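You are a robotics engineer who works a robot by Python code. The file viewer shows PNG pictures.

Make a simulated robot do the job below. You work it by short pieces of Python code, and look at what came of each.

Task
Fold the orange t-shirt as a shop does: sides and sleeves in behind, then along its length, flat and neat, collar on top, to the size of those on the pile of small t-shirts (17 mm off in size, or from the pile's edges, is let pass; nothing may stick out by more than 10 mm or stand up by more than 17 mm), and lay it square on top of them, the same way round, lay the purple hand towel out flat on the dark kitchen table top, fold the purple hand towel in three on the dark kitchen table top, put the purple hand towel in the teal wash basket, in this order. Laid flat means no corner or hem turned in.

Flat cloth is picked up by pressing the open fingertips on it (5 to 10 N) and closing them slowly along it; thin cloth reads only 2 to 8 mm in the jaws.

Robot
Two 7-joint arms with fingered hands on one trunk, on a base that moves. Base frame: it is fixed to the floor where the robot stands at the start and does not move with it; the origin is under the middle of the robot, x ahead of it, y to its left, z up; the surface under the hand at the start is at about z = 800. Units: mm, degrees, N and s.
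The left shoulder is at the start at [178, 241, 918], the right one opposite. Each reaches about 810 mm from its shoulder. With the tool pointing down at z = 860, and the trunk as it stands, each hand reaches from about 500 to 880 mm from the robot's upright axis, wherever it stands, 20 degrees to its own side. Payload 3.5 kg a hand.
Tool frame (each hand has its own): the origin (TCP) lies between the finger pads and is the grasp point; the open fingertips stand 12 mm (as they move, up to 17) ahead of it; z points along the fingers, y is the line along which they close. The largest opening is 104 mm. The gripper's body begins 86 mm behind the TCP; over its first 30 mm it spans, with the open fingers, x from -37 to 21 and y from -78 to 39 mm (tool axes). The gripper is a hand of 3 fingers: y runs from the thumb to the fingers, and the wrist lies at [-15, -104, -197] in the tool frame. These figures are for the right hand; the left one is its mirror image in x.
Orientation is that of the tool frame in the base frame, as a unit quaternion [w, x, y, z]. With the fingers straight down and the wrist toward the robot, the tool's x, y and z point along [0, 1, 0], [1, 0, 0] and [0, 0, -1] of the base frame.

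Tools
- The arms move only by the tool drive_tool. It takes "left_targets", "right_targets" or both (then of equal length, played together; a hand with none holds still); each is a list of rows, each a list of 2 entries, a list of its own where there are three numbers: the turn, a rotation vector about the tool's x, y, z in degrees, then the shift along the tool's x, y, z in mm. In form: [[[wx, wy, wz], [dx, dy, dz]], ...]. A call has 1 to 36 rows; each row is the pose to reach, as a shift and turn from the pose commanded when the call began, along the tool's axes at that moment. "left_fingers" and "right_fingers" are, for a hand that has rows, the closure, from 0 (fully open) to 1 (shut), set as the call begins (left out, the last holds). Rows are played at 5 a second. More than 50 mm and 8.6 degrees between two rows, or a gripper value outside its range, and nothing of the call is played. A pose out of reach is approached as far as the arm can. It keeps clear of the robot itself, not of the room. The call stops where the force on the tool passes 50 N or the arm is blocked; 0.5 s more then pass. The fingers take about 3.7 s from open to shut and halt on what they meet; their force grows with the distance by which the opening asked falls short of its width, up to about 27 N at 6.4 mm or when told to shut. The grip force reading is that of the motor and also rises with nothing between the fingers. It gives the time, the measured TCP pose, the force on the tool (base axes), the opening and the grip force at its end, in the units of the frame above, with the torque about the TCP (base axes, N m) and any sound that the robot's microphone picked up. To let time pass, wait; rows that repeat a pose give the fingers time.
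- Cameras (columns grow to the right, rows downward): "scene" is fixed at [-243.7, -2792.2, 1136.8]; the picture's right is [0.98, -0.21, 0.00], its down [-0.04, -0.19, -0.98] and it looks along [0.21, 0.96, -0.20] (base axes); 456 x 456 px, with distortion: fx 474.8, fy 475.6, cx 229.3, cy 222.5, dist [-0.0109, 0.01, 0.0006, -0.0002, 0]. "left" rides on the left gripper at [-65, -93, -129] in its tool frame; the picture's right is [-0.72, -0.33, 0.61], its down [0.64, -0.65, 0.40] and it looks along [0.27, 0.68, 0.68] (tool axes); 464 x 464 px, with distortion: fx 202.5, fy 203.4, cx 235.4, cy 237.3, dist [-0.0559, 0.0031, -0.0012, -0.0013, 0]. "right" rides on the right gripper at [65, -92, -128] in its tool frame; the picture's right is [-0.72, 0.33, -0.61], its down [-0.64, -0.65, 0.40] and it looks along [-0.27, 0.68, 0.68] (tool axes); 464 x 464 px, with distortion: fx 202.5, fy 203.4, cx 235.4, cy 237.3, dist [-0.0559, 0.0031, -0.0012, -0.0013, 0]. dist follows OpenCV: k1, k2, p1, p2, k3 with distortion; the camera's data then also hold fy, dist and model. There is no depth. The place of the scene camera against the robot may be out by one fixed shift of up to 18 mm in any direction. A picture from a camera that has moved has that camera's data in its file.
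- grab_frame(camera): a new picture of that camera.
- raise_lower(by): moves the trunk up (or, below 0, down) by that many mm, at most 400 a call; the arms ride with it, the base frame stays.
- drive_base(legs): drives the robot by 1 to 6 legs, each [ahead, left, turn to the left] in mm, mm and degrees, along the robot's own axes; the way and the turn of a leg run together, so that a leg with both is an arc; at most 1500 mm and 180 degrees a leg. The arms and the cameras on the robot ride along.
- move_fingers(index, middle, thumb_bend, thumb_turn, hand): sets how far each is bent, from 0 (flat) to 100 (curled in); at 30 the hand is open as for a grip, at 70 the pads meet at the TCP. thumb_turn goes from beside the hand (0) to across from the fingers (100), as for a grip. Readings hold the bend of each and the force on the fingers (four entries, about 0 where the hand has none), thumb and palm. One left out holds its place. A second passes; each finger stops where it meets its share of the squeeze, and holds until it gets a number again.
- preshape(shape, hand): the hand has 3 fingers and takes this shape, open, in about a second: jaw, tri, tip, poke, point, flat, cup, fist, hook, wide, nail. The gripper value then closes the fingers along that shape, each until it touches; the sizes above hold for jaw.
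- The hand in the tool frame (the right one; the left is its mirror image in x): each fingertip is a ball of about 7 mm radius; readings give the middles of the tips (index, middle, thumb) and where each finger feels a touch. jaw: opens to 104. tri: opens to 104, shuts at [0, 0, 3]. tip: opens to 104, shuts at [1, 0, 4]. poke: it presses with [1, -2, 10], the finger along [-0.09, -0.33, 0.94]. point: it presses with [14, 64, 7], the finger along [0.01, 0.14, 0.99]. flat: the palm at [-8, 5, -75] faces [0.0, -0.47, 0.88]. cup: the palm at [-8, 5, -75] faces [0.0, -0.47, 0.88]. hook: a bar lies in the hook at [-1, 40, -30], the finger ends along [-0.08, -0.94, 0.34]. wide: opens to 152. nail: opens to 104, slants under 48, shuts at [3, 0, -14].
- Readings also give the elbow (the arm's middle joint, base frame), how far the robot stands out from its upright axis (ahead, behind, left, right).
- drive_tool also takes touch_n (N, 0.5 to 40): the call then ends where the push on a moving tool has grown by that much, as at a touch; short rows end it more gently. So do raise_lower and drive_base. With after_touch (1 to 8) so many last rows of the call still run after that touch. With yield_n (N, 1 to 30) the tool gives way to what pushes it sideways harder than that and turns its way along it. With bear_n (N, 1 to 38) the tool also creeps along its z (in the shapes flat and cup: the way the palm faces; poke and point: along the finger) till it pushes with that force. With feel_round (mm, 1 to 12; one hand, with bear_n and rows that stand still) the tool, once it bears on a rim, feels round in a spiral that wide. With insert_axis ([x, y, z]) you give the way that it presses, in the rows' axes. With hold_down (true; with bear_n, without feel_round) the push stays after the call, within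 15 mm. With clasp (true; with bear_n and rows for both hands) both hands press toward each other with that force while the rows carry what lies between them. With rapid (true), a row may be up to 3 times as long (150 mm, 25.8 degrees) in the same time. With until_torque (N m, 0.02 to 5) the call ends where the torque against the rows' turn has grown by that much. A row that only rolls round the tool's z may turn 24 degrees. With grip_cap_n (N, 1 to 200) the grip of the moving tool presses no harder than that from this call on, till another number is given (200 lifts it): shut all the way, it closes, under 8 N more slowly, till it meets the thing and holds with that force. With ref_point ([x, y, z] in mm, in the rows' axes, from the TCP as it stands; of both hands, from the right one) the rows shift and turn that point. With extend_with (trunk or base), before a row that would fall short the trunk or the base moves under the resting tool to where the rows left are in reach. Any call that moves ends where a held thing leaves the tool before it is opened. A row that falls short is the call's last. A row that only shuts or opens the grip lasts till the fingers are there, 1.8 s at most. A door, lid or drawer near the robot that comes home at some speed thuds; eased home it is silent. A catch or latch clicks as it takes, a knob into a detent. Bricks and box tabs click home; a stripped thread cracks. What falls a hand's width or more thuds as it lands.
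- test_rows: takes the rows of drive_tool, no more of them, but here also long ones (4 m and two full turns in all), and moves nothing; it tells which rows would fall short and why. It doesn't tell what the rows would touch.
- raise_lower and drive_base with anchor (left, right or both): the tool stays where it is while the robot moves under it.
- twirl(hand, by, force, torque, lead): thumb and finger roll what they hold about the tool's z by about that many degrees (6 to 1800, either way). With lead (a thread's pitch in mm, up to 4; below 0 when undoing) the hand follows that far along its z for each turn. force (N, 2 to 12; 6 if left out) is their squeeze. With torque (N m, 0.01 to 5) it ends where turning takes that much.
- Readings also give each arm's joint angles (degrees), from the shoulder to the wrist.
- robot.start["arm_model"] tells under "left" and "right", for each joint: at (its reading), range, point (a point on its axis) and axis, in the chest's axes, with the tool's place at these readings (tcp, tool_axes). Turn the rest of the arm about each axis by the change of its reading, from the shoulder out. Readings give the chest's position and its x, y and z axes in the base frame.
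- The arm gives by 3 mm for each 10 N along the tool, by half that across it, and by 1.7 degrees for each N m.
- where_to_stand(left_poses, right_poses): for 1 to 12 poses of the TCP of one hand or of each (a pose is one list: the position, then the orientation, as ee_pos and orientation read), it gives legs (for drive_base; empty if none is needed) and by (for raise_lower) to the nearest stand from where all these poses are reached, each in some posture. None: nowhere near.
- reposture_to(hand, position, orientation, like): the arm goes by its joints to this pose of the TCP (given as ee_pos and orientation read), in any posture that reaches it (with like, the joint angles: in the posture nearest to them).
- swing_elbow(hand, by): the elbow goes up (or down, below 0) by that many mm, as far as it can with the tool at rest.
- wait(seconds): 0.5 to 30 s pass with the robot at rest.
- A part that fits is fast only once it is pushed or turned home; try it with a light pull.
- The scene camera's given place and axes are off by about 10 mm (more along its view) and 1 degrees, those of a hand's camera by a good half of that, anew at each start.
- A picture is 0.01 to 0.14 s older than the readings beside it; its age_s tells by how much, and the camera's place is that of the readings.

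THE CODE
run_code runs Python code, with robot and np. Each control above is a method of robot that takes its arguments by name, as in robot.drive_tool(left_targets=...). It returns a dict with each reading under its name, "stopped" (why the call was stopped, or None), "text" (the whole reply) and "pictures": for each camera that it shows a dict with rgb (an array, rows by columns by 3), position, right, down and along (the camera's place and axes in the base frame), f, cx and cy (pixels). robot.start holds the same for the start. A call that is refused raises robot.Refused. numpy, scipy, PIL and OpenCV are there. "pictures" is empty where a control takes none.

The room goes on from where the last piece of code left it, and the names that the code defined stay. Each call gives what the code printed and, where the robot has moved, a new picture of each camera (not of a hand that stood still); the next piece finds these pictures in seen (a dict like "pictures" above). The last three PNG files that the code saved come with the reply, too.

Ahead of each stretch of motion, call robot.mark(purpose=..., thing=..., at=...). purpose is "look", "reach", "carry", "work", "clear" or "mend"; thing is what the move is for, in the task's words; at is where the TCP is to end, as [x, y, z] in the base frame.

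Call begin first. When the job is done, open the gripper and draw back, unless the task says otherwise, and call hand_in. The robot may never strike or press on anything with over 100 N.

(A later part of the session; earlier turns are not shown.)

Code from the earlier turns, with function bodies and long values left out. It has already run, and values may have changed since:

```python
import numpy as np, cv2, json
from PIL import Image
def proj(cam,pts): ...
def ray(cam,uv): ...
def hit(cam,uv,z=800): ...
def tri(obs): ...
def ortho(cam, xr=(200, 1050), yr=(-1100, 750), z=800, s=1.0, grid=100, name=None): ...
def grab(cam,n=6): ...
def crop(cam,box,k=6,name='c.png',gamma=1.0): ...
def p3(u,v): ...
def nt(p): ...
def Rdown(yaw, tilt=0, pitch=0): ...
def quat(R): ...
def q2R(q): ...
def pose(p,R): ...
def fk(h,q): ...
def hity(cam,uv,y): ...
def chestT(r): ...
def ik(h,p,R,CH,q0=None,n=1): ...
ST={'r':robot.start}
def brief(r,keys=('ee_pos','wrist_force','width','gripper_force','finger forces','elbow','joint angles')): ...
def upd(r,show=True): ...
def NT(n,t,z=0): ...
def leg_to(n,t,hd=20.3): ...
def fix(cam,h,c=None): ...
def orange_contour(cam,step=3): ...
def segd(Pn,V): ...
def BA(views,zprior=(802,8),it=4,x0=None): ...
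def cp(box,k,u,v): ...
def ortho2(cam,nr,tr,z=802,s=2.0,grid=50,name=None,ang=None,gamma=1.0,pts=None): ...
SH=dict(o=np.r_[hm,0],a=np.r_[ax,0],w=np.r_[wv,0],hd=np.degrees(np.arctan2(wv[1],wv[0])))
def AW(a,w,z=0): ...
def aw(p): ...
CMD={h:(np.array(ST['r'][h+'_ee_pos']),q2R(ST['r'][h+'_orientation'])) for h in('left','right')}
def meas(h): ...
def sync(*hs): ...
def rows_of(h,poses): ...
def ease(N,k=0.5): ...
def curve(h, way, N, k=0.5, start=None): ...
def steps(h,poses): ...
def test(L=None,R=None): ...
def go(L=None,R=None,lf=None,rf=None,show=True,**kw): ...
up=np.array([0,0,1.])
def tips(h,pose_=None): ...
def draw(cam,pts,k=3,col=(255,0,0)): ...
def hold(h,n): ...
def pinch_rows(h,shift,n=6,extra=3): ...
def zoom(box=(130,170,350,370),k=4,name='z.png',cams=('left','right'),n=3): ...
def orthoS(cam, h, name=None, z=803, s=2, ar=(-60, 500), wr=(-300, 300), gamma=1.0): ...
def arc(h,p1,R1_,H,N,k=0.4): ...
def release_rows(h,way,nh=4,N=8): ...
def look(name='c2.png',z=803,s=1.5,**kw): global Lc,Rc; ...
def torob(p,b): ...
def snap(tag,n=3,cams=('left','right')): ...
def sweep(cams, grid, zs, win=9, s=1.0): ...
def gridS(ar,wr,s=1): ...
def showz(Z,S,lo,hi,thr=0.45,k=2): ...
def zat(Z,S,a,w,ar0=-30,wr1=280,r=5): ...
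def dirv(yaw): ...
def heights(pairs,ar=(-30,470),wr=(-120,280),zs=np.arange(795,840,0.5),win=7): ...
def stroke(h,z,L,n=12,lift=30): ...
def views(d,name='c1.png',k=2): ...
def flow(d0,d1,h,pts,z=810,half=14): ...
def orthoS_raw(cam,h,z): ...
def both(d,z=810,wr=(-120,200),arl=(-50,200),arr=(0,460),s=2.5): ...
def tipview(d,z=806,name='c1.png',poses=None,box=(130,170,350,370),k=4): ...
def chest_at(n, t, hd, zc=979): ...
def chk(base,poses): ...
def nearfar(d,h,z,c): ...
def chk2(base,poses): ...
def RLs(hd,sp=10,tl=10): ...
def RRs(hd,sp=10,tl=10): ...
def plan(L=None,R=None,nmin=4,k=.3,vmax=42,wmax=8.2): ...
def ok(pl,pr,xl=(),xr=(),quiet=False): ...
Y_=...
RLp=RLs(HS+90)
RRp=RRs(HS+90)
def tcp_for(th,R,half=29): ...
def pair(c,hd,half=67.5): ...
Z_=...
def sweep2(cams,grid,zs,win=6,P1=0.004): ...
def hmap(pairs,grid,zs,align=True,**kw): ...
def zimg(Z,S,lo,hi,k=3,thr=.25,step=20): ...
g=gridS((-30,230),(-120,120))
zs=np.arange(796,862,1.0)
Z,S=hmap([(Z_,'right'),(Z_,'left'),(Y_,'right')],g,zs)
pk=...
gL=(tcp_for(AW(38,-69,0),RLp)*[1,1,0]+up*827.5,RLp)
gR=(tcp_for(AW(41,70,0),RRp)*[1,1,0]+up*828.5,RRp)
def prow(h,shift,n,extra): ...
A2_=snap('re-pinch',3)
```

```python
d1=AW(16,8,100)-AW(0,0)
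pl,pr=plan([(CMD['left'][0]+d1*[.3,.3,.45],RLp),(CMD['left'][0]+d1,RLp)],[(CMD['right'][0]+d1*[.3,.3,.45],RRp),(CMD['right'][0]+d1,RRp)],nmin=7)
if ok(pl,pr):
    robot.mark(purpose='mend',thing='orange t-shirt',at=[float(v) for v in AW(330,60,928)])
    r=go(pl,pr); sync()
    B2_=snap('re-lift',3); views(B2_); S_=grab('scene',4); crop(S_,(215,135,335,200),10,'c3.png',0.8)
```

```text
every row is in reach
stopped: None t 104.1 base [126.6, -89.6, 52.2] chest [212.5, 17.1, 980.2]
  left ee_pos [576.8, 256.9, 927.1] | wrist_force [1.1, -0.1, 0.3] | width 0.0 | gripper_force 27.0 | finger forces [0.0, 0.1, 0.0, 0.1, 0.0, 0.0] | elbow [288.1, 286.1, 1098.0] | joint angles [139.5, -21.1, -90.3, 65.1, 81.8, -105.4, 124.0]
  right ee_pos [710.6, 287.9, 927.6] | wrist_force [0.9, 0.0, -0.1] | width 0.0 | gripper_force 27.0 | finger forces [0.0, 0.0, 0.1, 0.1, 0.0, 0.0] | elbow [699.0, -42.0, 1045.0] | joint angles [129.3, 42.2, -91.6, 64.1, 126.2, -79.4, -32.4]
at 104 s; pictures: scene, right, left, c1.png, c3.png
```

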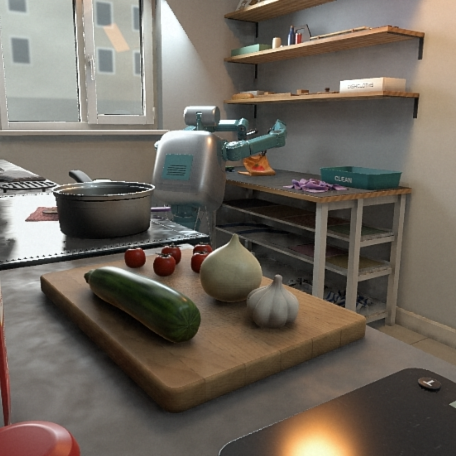

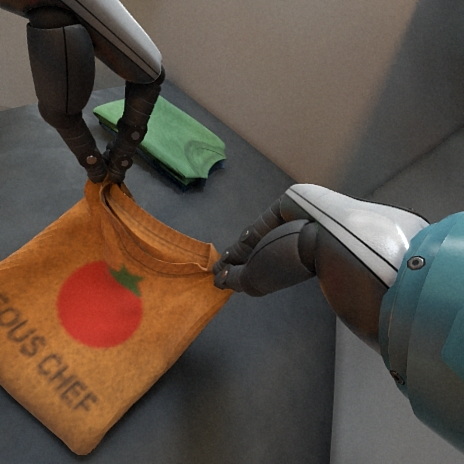

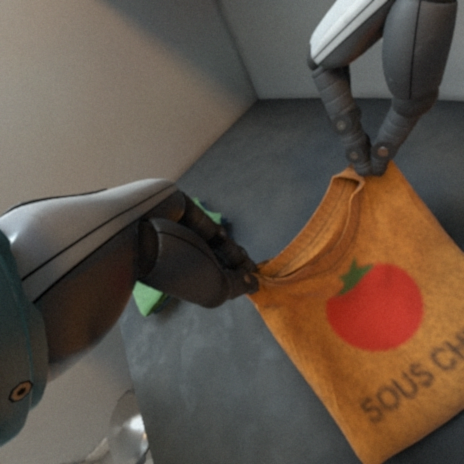

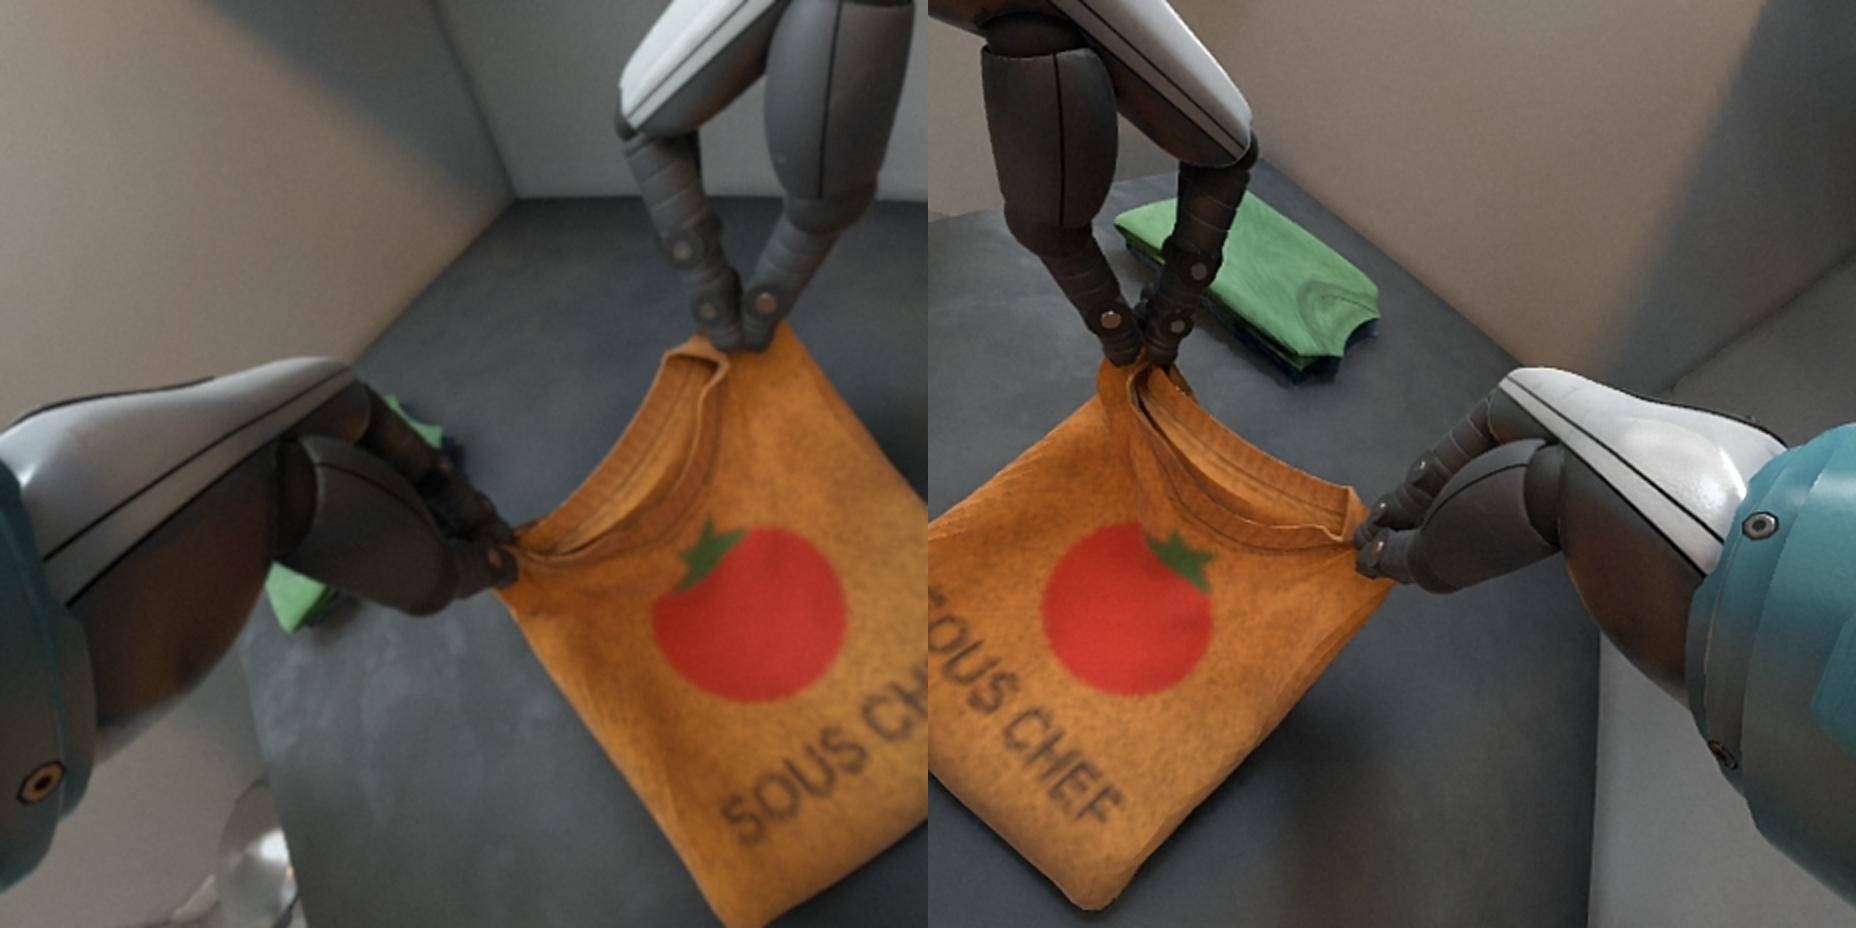

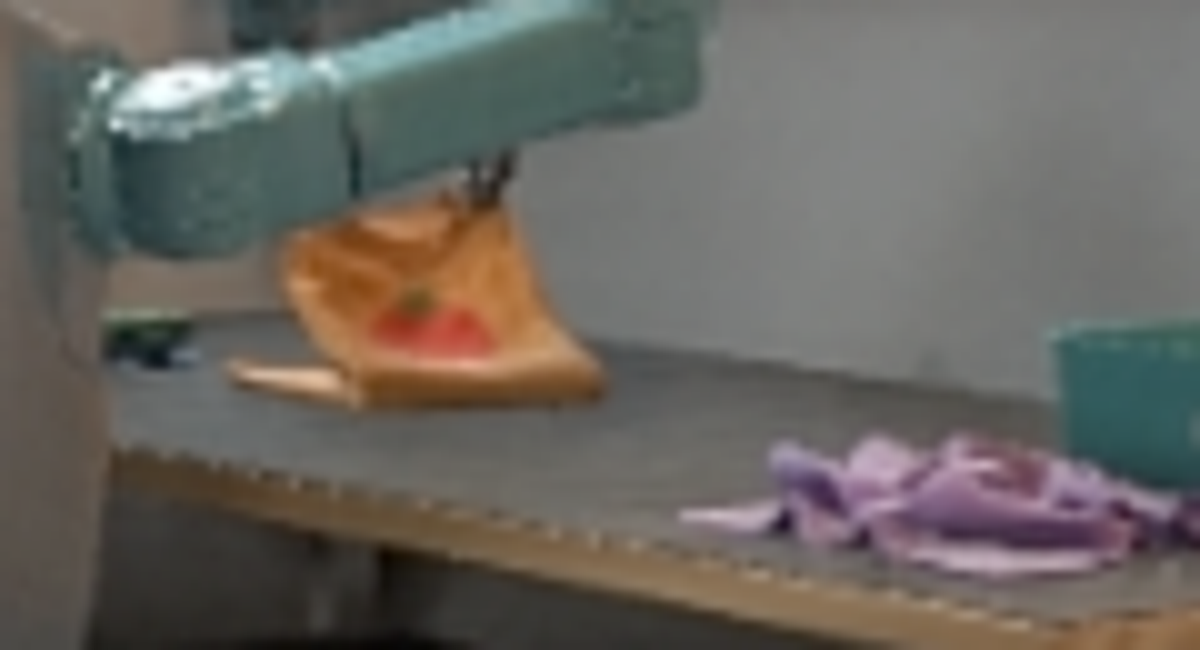

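```python
r=upd(robot.drive_base(legs=[leg_to(98,-420,52.2)])); sync()
for h in('left','right'): print(h,aw(meas(h)[0]))
C2_=snap('reopened',3); views(C2_); S_=grab('scene',4); crop(S_,(215,135,335,200),10,'c3.png',0.8)
both(C2_,z=812,wr=(-130,130),arl=(-30,350),arr=(-30,350),s=2.2)
```

```text
stopped: None t 106.5 base [233.3, -354.5, 51.9] chest [317.3, -247.1, 980.2]
  left ee_pos [682.4, -8.6, 927.2] | wrist_force [0.3, 0.2, 0.3] | width 0.0 | gripper_force 27.0 | finger forces [0.1, 0.0, 0.0, 0.1, 0.1, 0.0] | elbow [393.0, 21.0, 1098.0] | joint angles [139.6, -21.3, -90.3, 64.9, 81.8, -105.4, 124.0]
  right ee_pos [815.5, 22.5, 927.6] | wrist_force [0.4, 0.1, -0.5] | width 0.0 | gripper_force 26.9 | finger forces [0.0, 0.1, 0.0, 0.0, 0.0, 0.1] | elbow [804.0, -308.0, 1045.0] | joint angles [129.3, 42.3, -91.5, 64.4, 126.2, -79.3, -32.3]
left [328.3 -22.6 927.2]
right [330.7 114.1 927.6]
at 107 s; pictures: scene, right, left, c1.png, c3.png, c2.png
```

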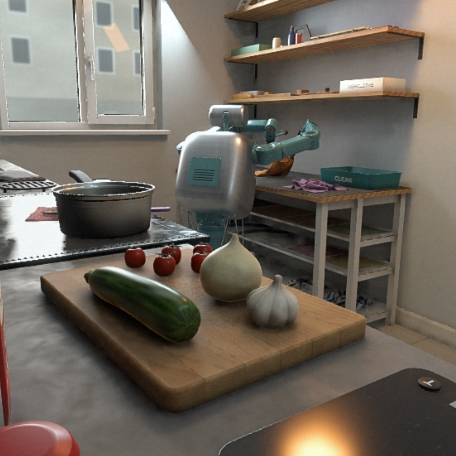

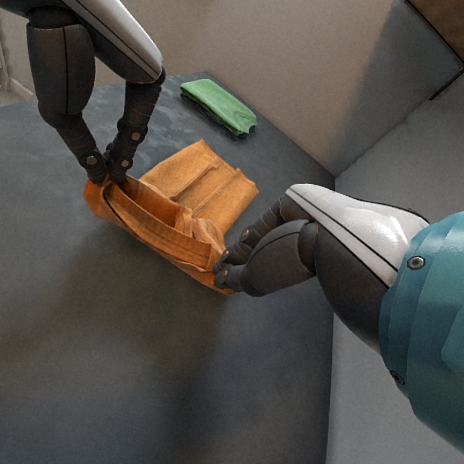

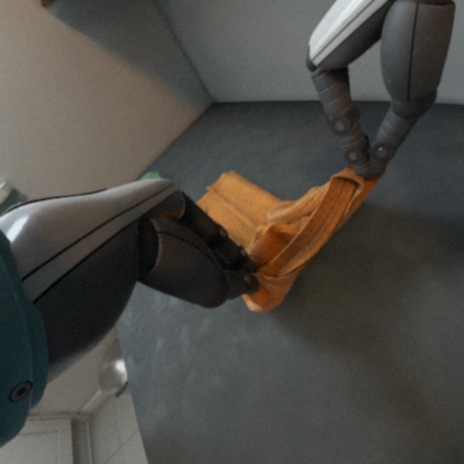

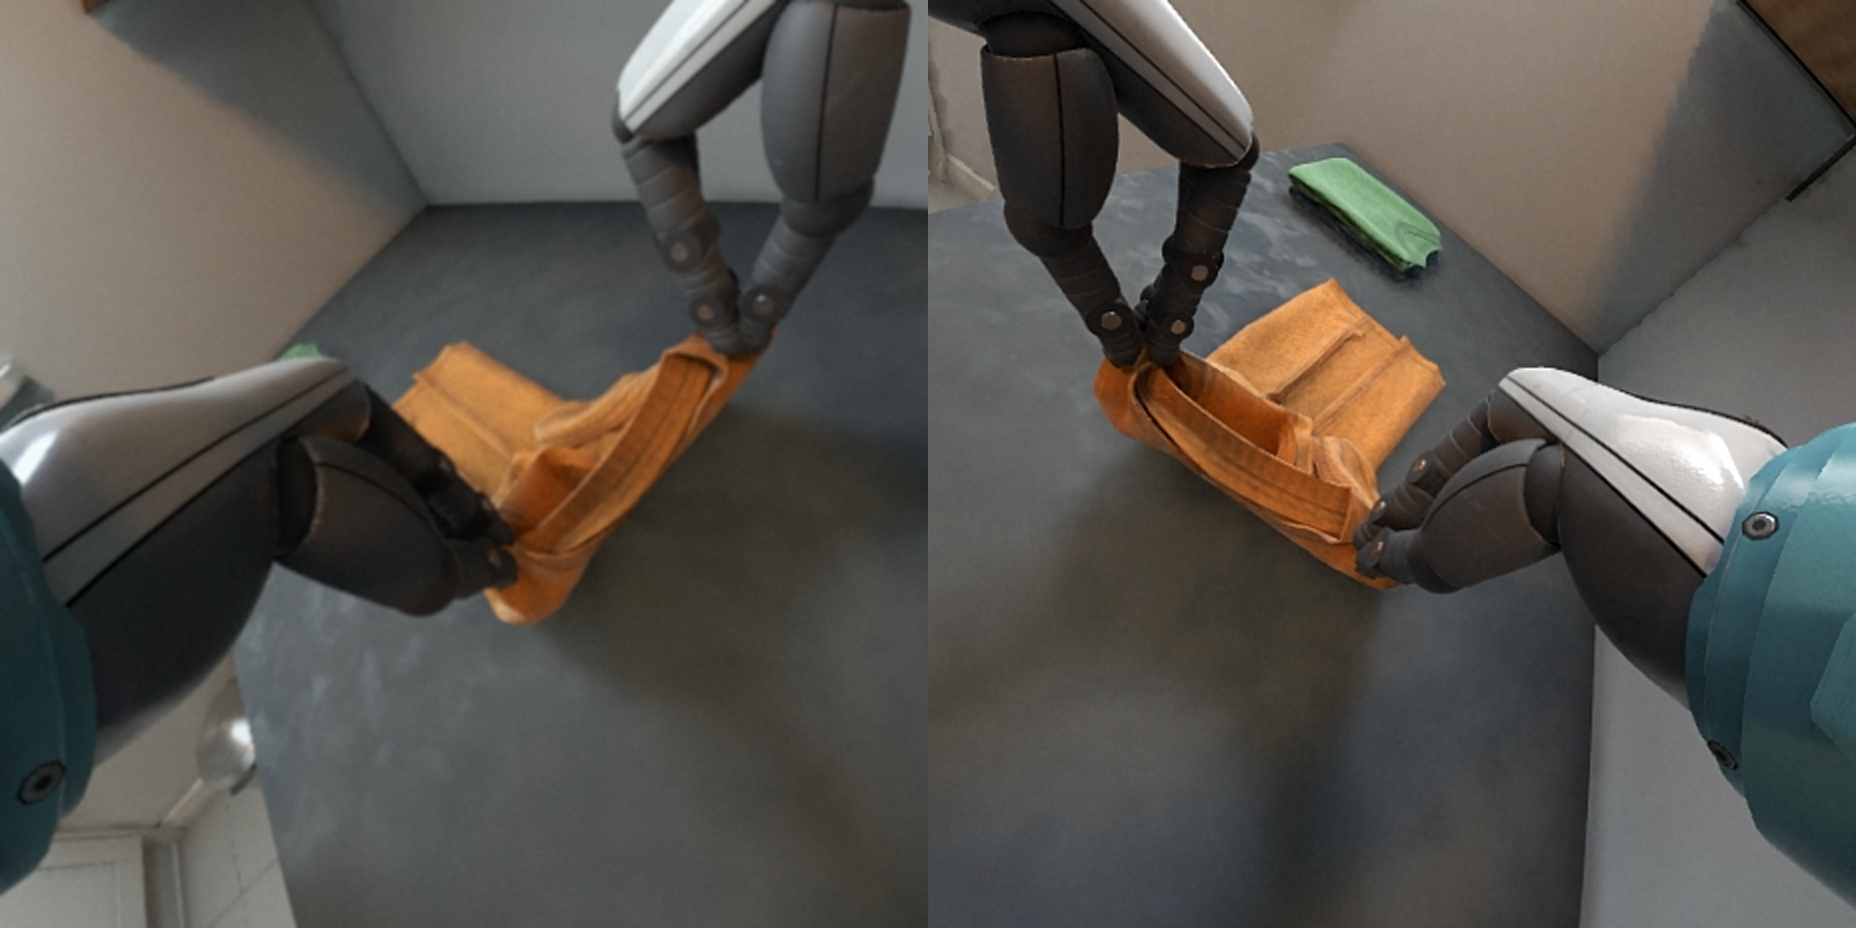

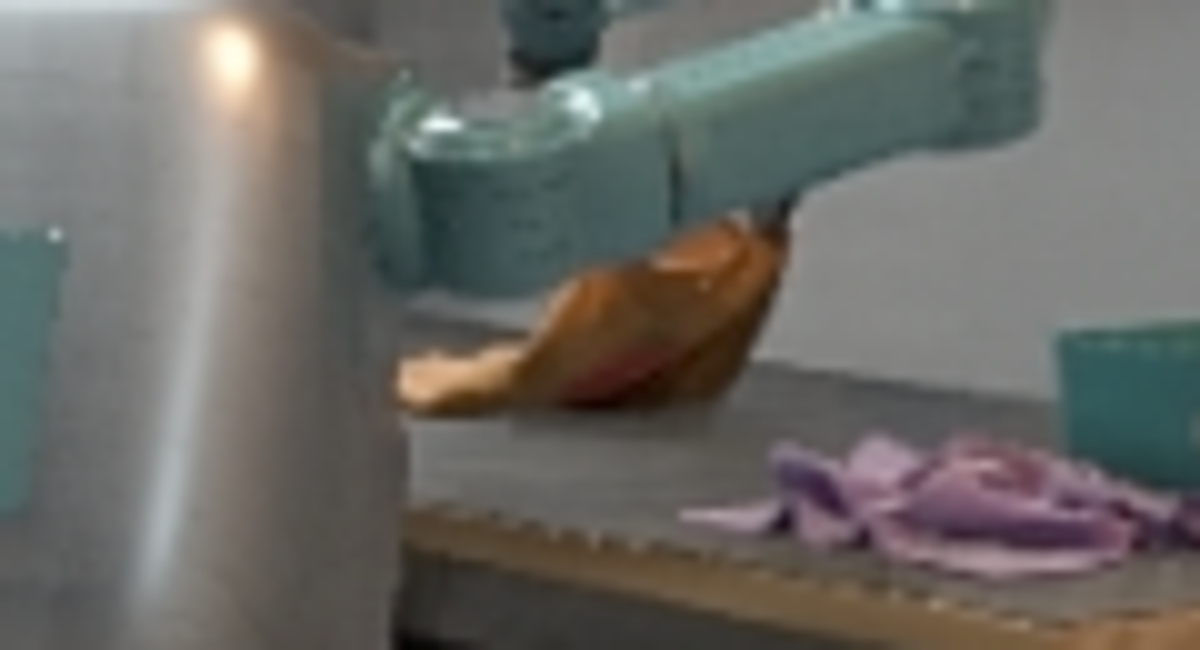

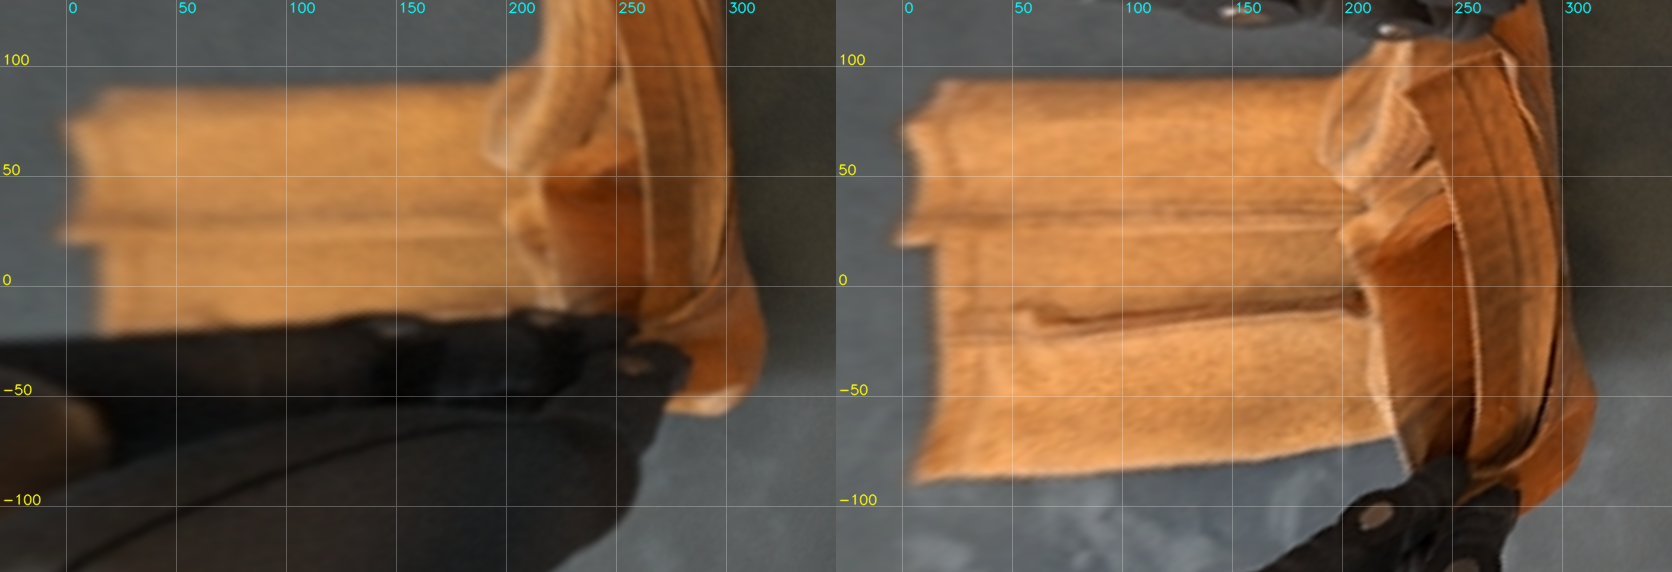

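```python
def shift(d,n,k=.4): 
    return [[(CMD[h][0]+d*s,CMD[h][1]) for s in ease(n,k)] for h in('left','right')]
def base_by(d,**kw):
    x,y,h=ST['r']['robot x, y, heading']; p=nt(np.array([x+d[0],y+d[1],0])); r=upd(robot.drive_base(legs=[leg_to(p[0],p[1],h)],**kw)); sync(); return r
robot.mark(purpose='mend',thing='orange t-shirt',at=[float(v) for v in AW(410,97,828)])
r=go(*shift(AW(0,-12,-48)-AW(0,0),4),show=False)
r=base_by(AW(72,-5)-AW(0,0))
pl,pr=shift(AW(8,0,-50)-AW(0,0),5)
if ok(pl,pr): r=go(pl,pr); sync()
for h in('left','right'): print(h,aw(meas(h)[0]))
D2_=snap('laid back',3); views(D2_)
both(D2_,z=812,wr=(-110,150),arl=(100,450),arr=(-10,450),s=2.2)
```

```text
stopped: None t 109.3 base [249.4, -421.3, 52.0] chest [329.7, -317.0, 980.2]
  left ee_pos [683.3, -82.1, 879.3] | wrist_force [0.2, 0.1, 0.8] | width 0.0 | gripper_force 27.6 | finger forces [0.0, 0.0, 0.1, 0.1, 0.1, 0.0] | elbow [407.0, -30.0, 1078.0] | joint angles [134.6, -19.0, -92.9, 74.2, 79.6, -104.1, 131.7]
  right ee_pos [816.4, -51.6, 880.1] | wrist_force [0.1, -0.2, 0.0] | width 0.0 | gripper_force 27.1 | finger forces [0.0, 0.1, 0.1, 0.1, 0.1, 0.1] | elbow [825.0, -395.0, 1021.0] | joint angles [124.3, 46.3, -91.4, 73.5, 123.6, -72.7, -30.5]
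every row is in reach
stopped: None t 110.8 base [249.5, -421.6, 52.0] chest [329.6, -317.2, 980.3]
  left ee_pos [684.8, -90.4, 829.6] | wrist_force [1.1, -0.5, 0.9] | width 0.0 | gripper_force 27.0 | finger forces [0.1, 0.0, 0.0, 0.0, 0.0, 0.1] | elbow [416.0, -30.0, 1051.0] | joint angles [129.2, -20.5, -96.6, 76.2, 76.4, -101.9, 136.2]
  right ee_pos [818.3, -59.4, 830.1] | wrist_force [0.4, 0.6, 0.4] | width 0.0 | gripper_force 27.1 | finger forces [0.0, 0.0, 0.0, 0.0, 0.1, 0.1] | elbow [830.0, -407.0, 997.0] | joint angles [118.5, 49.2, -91.3, 77.6, 121.3, -67.7, -32.2]
left [408.2 -40.2 829.6]
right [410.8  96.8 830.1]
at 111 s; pictures: scene, right, left, c1.png, c2.png
```

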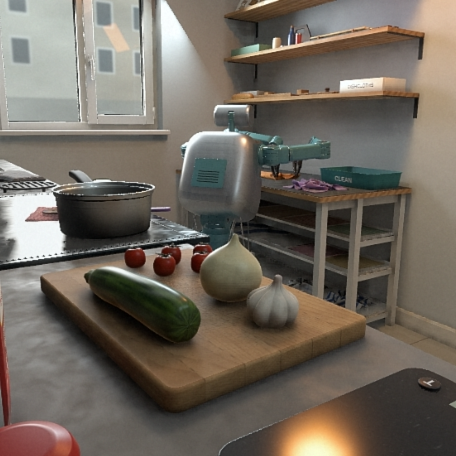

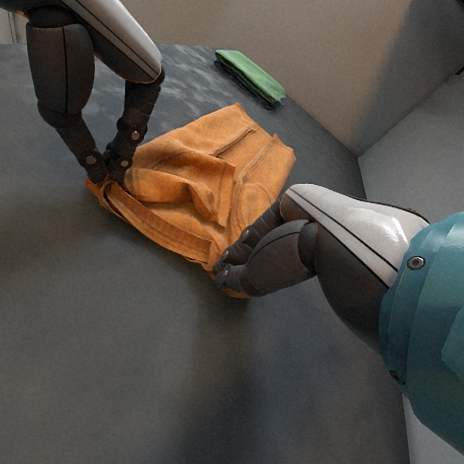

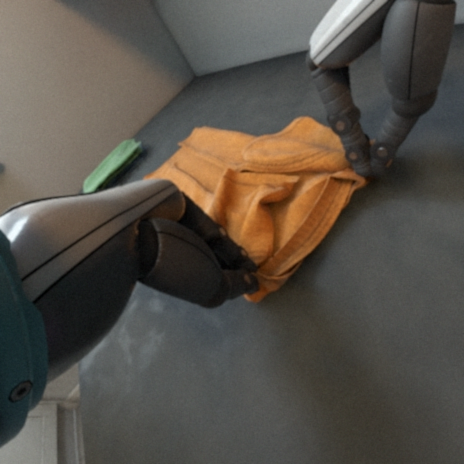

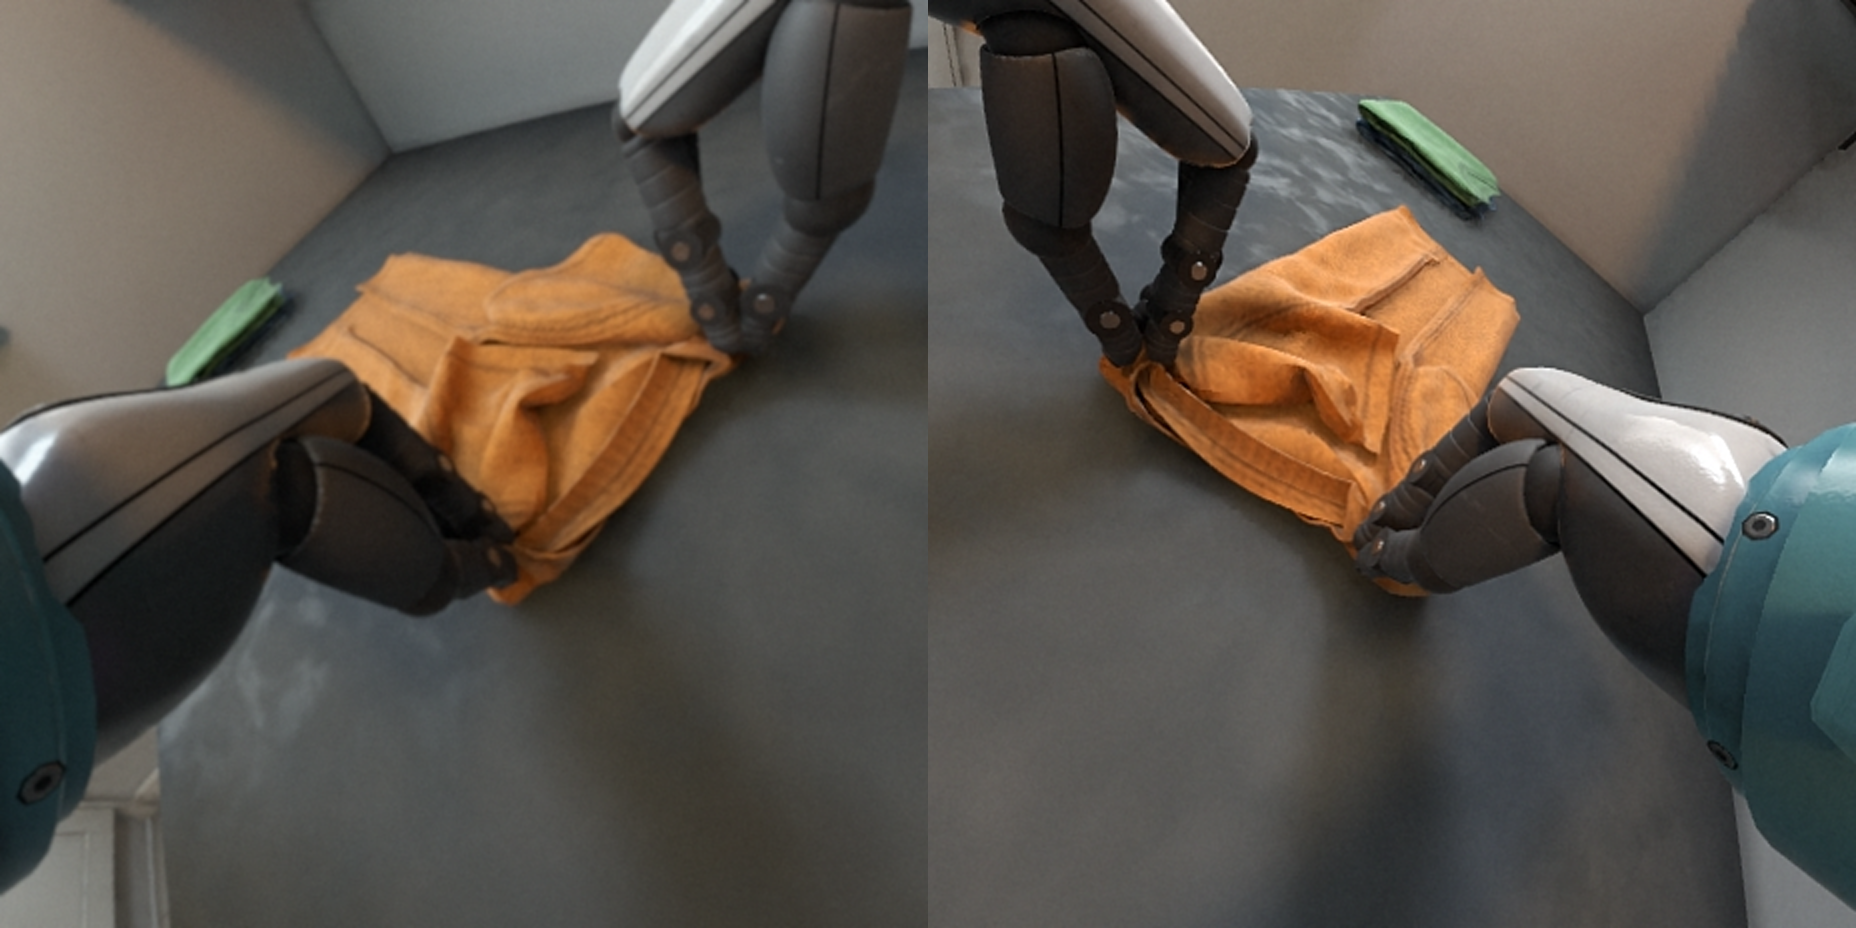

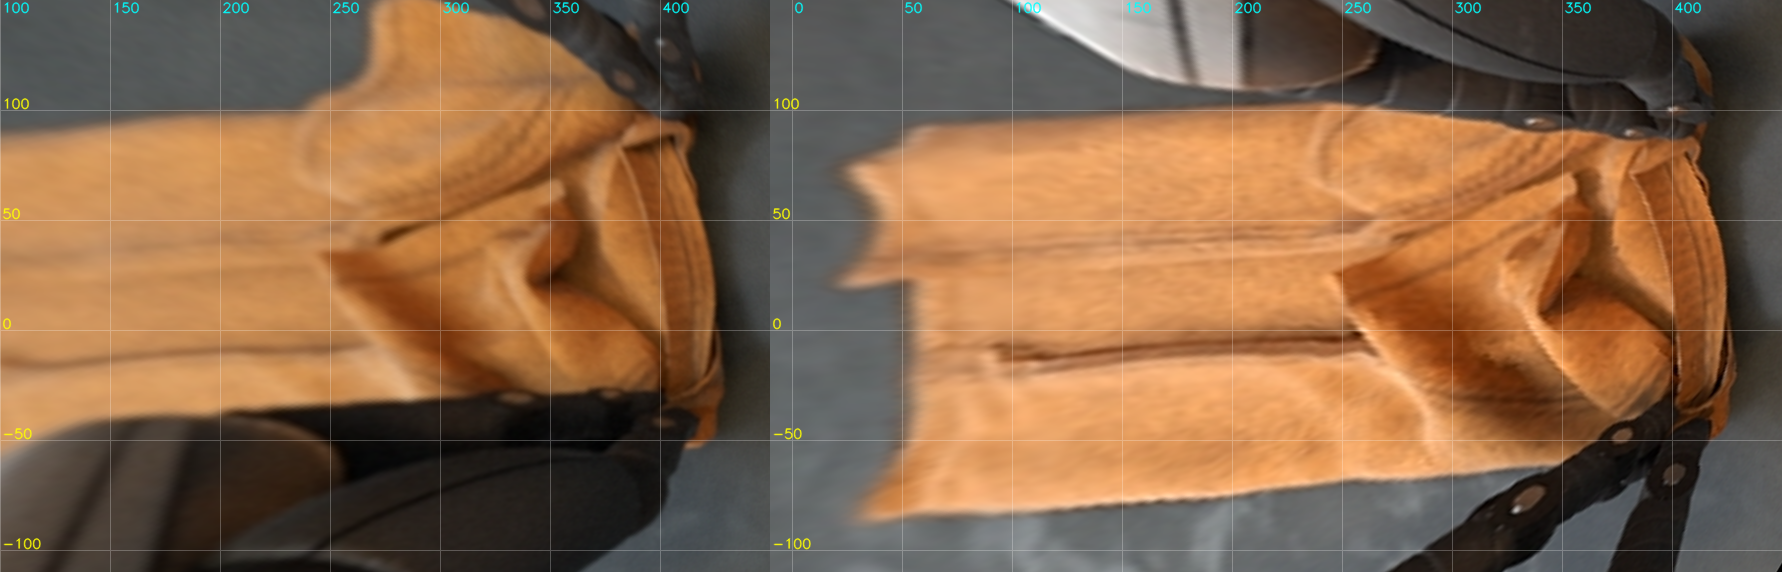

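```python
robot.mark(purpose='clear',thing='orange t-shirt',at=[float(v) for v in AW(455,100,900)])
pl,pr=shift(AW(4,0,-5)-AW(0,0),4)
r=go(pl,pr,lf=0.8,rf=0.8,show=False); sync()
r=base_by(AW(58,3)-AW(0,0))
pl,pr=shift(AW(-25,0,85)-AW(0,0),6)
pl=[(p+SH['a']*25*max(0,(1-(p[2]-825)/85))*min(1,(p[2]-825)/85),R) for p,R in pl];pr=[(p+SH['a']*25*max(0,(1-(p[2]-825)/85))*min(1,(p[2]-825)/85),R) for p,R in pr]
if ok(pl,pr): r=go(pl,pr); sync()
for h in('left','right'): print(h,aw(meas(h)[0]))
E2_=snap('open again',4); views(E2_)
both(E2_,z=810,wr=(-110,200),arl=(150,490),arr=(20,490),s=2.2)
```

```text
stopped: None t 113.6 base [267.1, -477.5, 52.0] chest [347.8, -371.5, 980.2]
  left ee_pos [704.2, -148.3, 824.3] | wrist_force [0.2, 0.4, 1.2] | width 21.6 | gripper_force 0.0 | finger forces [0.1, 0.0, 0.1, 0.1, 0.0, 0.0] | elbow [437.0, -84.0, 1039.0] | joint angles [126.7, -21.0, -95.0, 75.7, 73.5, -103.7, 136.1]
  right ee_pos [837.2, -117.8, 825.0] | wrist_force [1.0, 0.1, -0.2] | width 21.2 | gripper_force 0.1 | finger forces [0.1, 0.1, 0.0, 0.0, 0.0, 0.0] | elbow [849.0, -465.0, 995.0] | joint angles [118.0, 50.0, -91.3, 78.4, 121.1, -67.3, -32.5]
every row is in reach
stopped: None t 115.3 base [267.2, -477.8, 52.0] chest [347.8, -371.5, 980.1]
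  left ee_pos [698.1, -123.9, 909.5] | wrist_force [0.1, -0.1, 0.2] | width 21.6 | gripper_force 0.1 | finger forces [0.0, 0.1, 0.0, 0.0, 0.0, 0.0] | elbow [416.0, -80.0, 1091.0] | joint angles [136.9, -17.0, -90.4, 73.0, 80.3, -105.8, 128.0]
  right ee_pos [831.2, -93.2, 910.0] | wrist_force [0.4, 0.6, -0.3] | width 21.2 | gripper_force 0.0 | finger forces [0.1, 0.1, 0.1, 0.0, 0.1, 0.1] | elbow [837.0, -430.0, 1030.0] | joint angles [125.2, 42.4, -87.3, 68.4, 122.1, -77.3, -28.9]
left [443.9 -35.6 909.5]
right [446.8 101.  910. ]
at 115 s; pictures: scene, right, left, c1.png, c2.png
```

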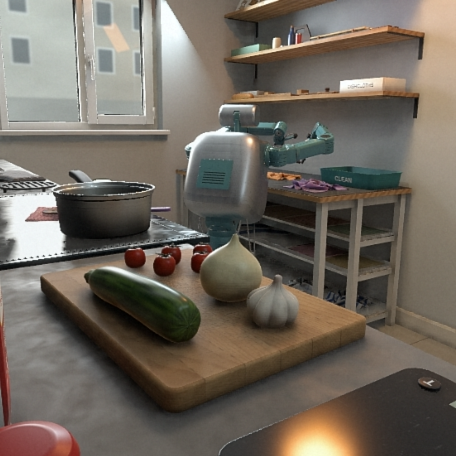

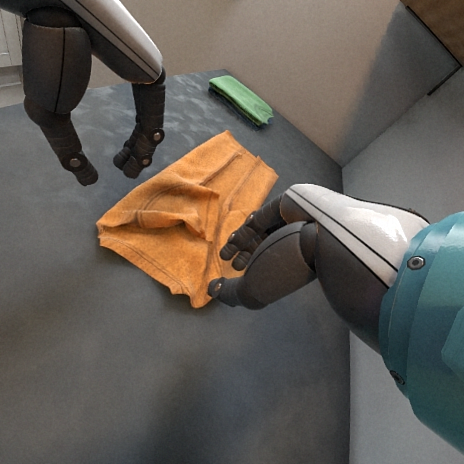

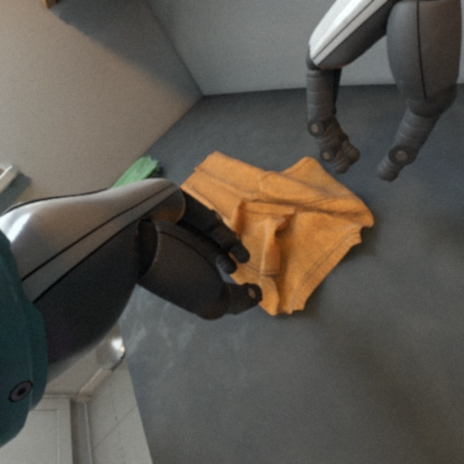

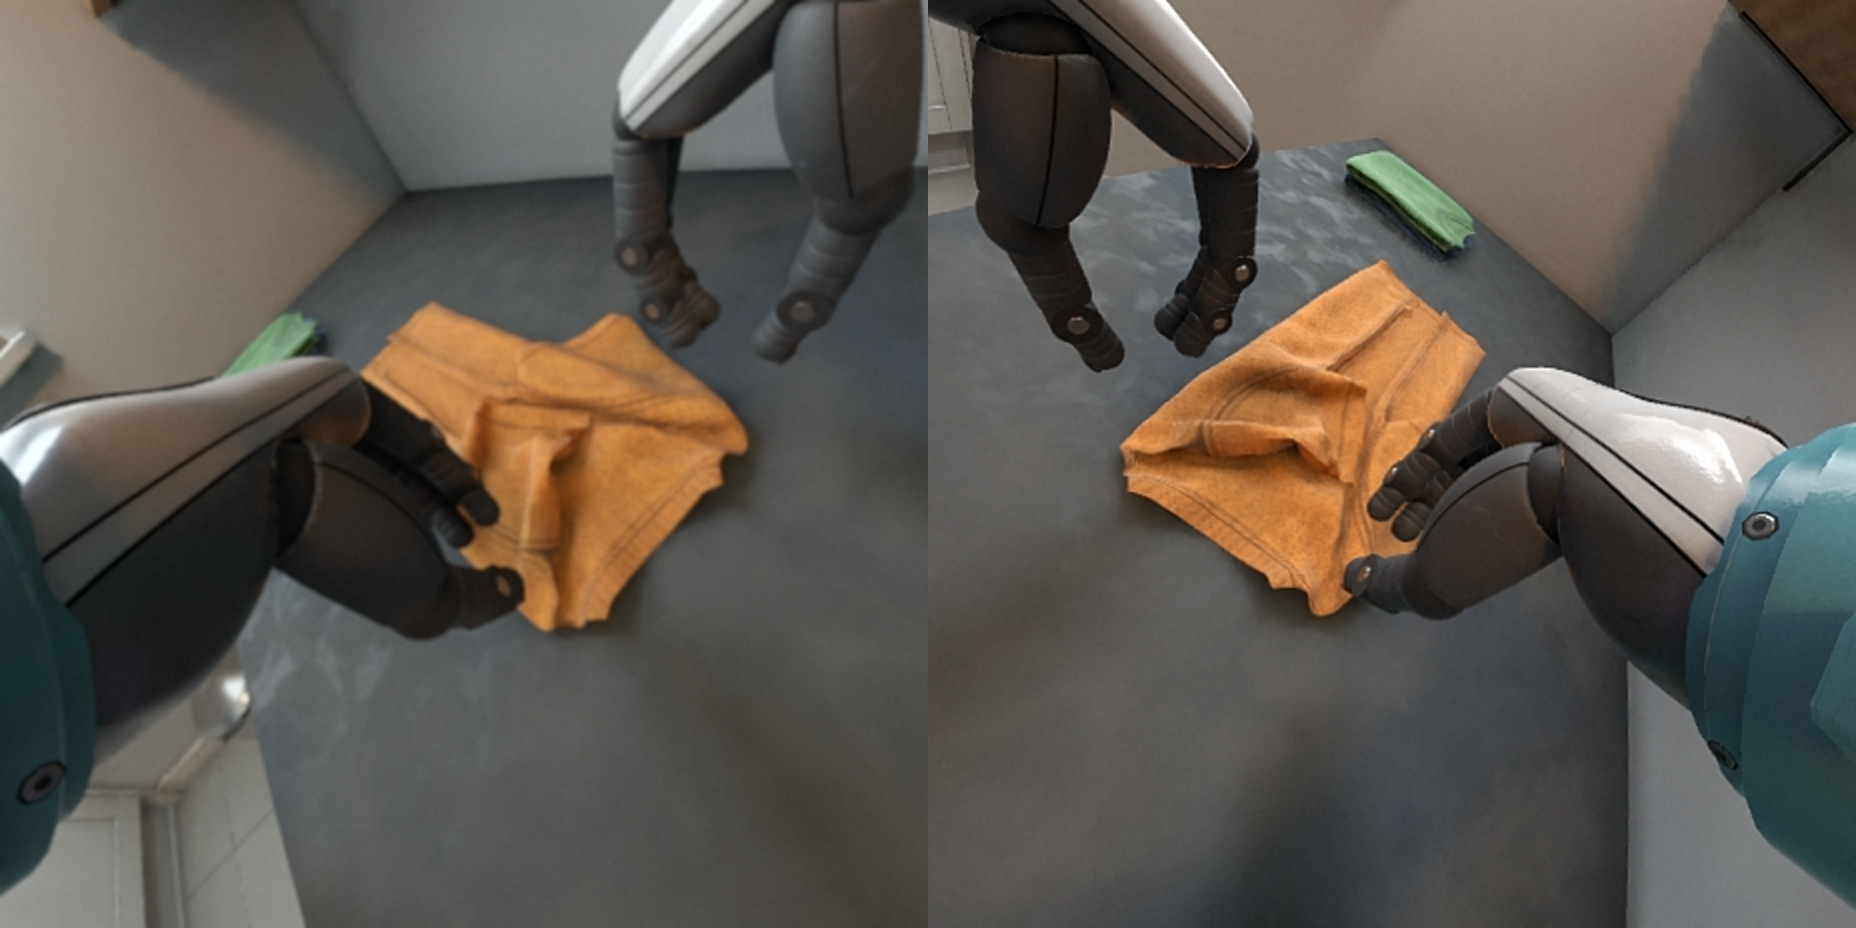

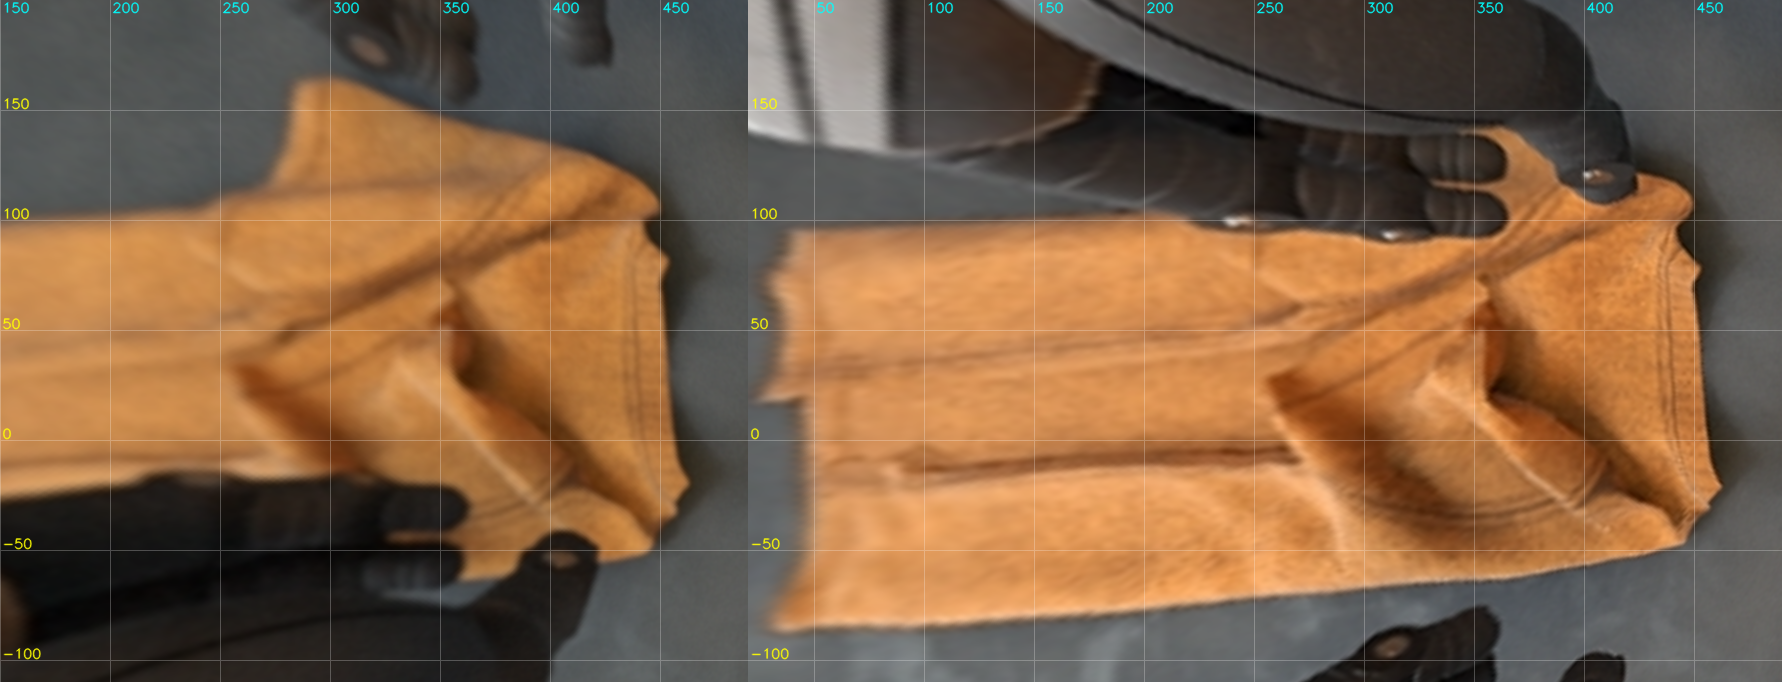

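```python
SH0=dict(SH)
ang=np.radians(3.6); o=AW(30,6); a_=SH['a']*np.cos(ang)+SH['w']*np.sin(ang); w_=-SH['a']*np.sin(ang)+SH['w']*np.cos(ang)
SH.update(o=o,a=a_,w=w_,hd=SH['hd']+3.6); HS=SH['hd']; print(HS)
g=gridS((180,460),(-120,160)); zs=np.arange(794,850,1.0)
Z,S=hmap([(E2_,'right'),(E2_,'left')],g,zs,win=5)
Image.fromarray(np.hstack([zimg(Z,S,795,840),orthoS(E2_['right'],'right',s=3,z=812,ar=(180,460),wr=(-120,160))])).save('c2.png')
crop(E2_['right'],(85,150,255,320),6,'c1.png'); crop(E2_['left'],(215,140,385,325),6,'c3.png')
```

```text
17.770004454390463
shift 0;
at 115 s; pictures: c2.png, c1.png, c3.png
```

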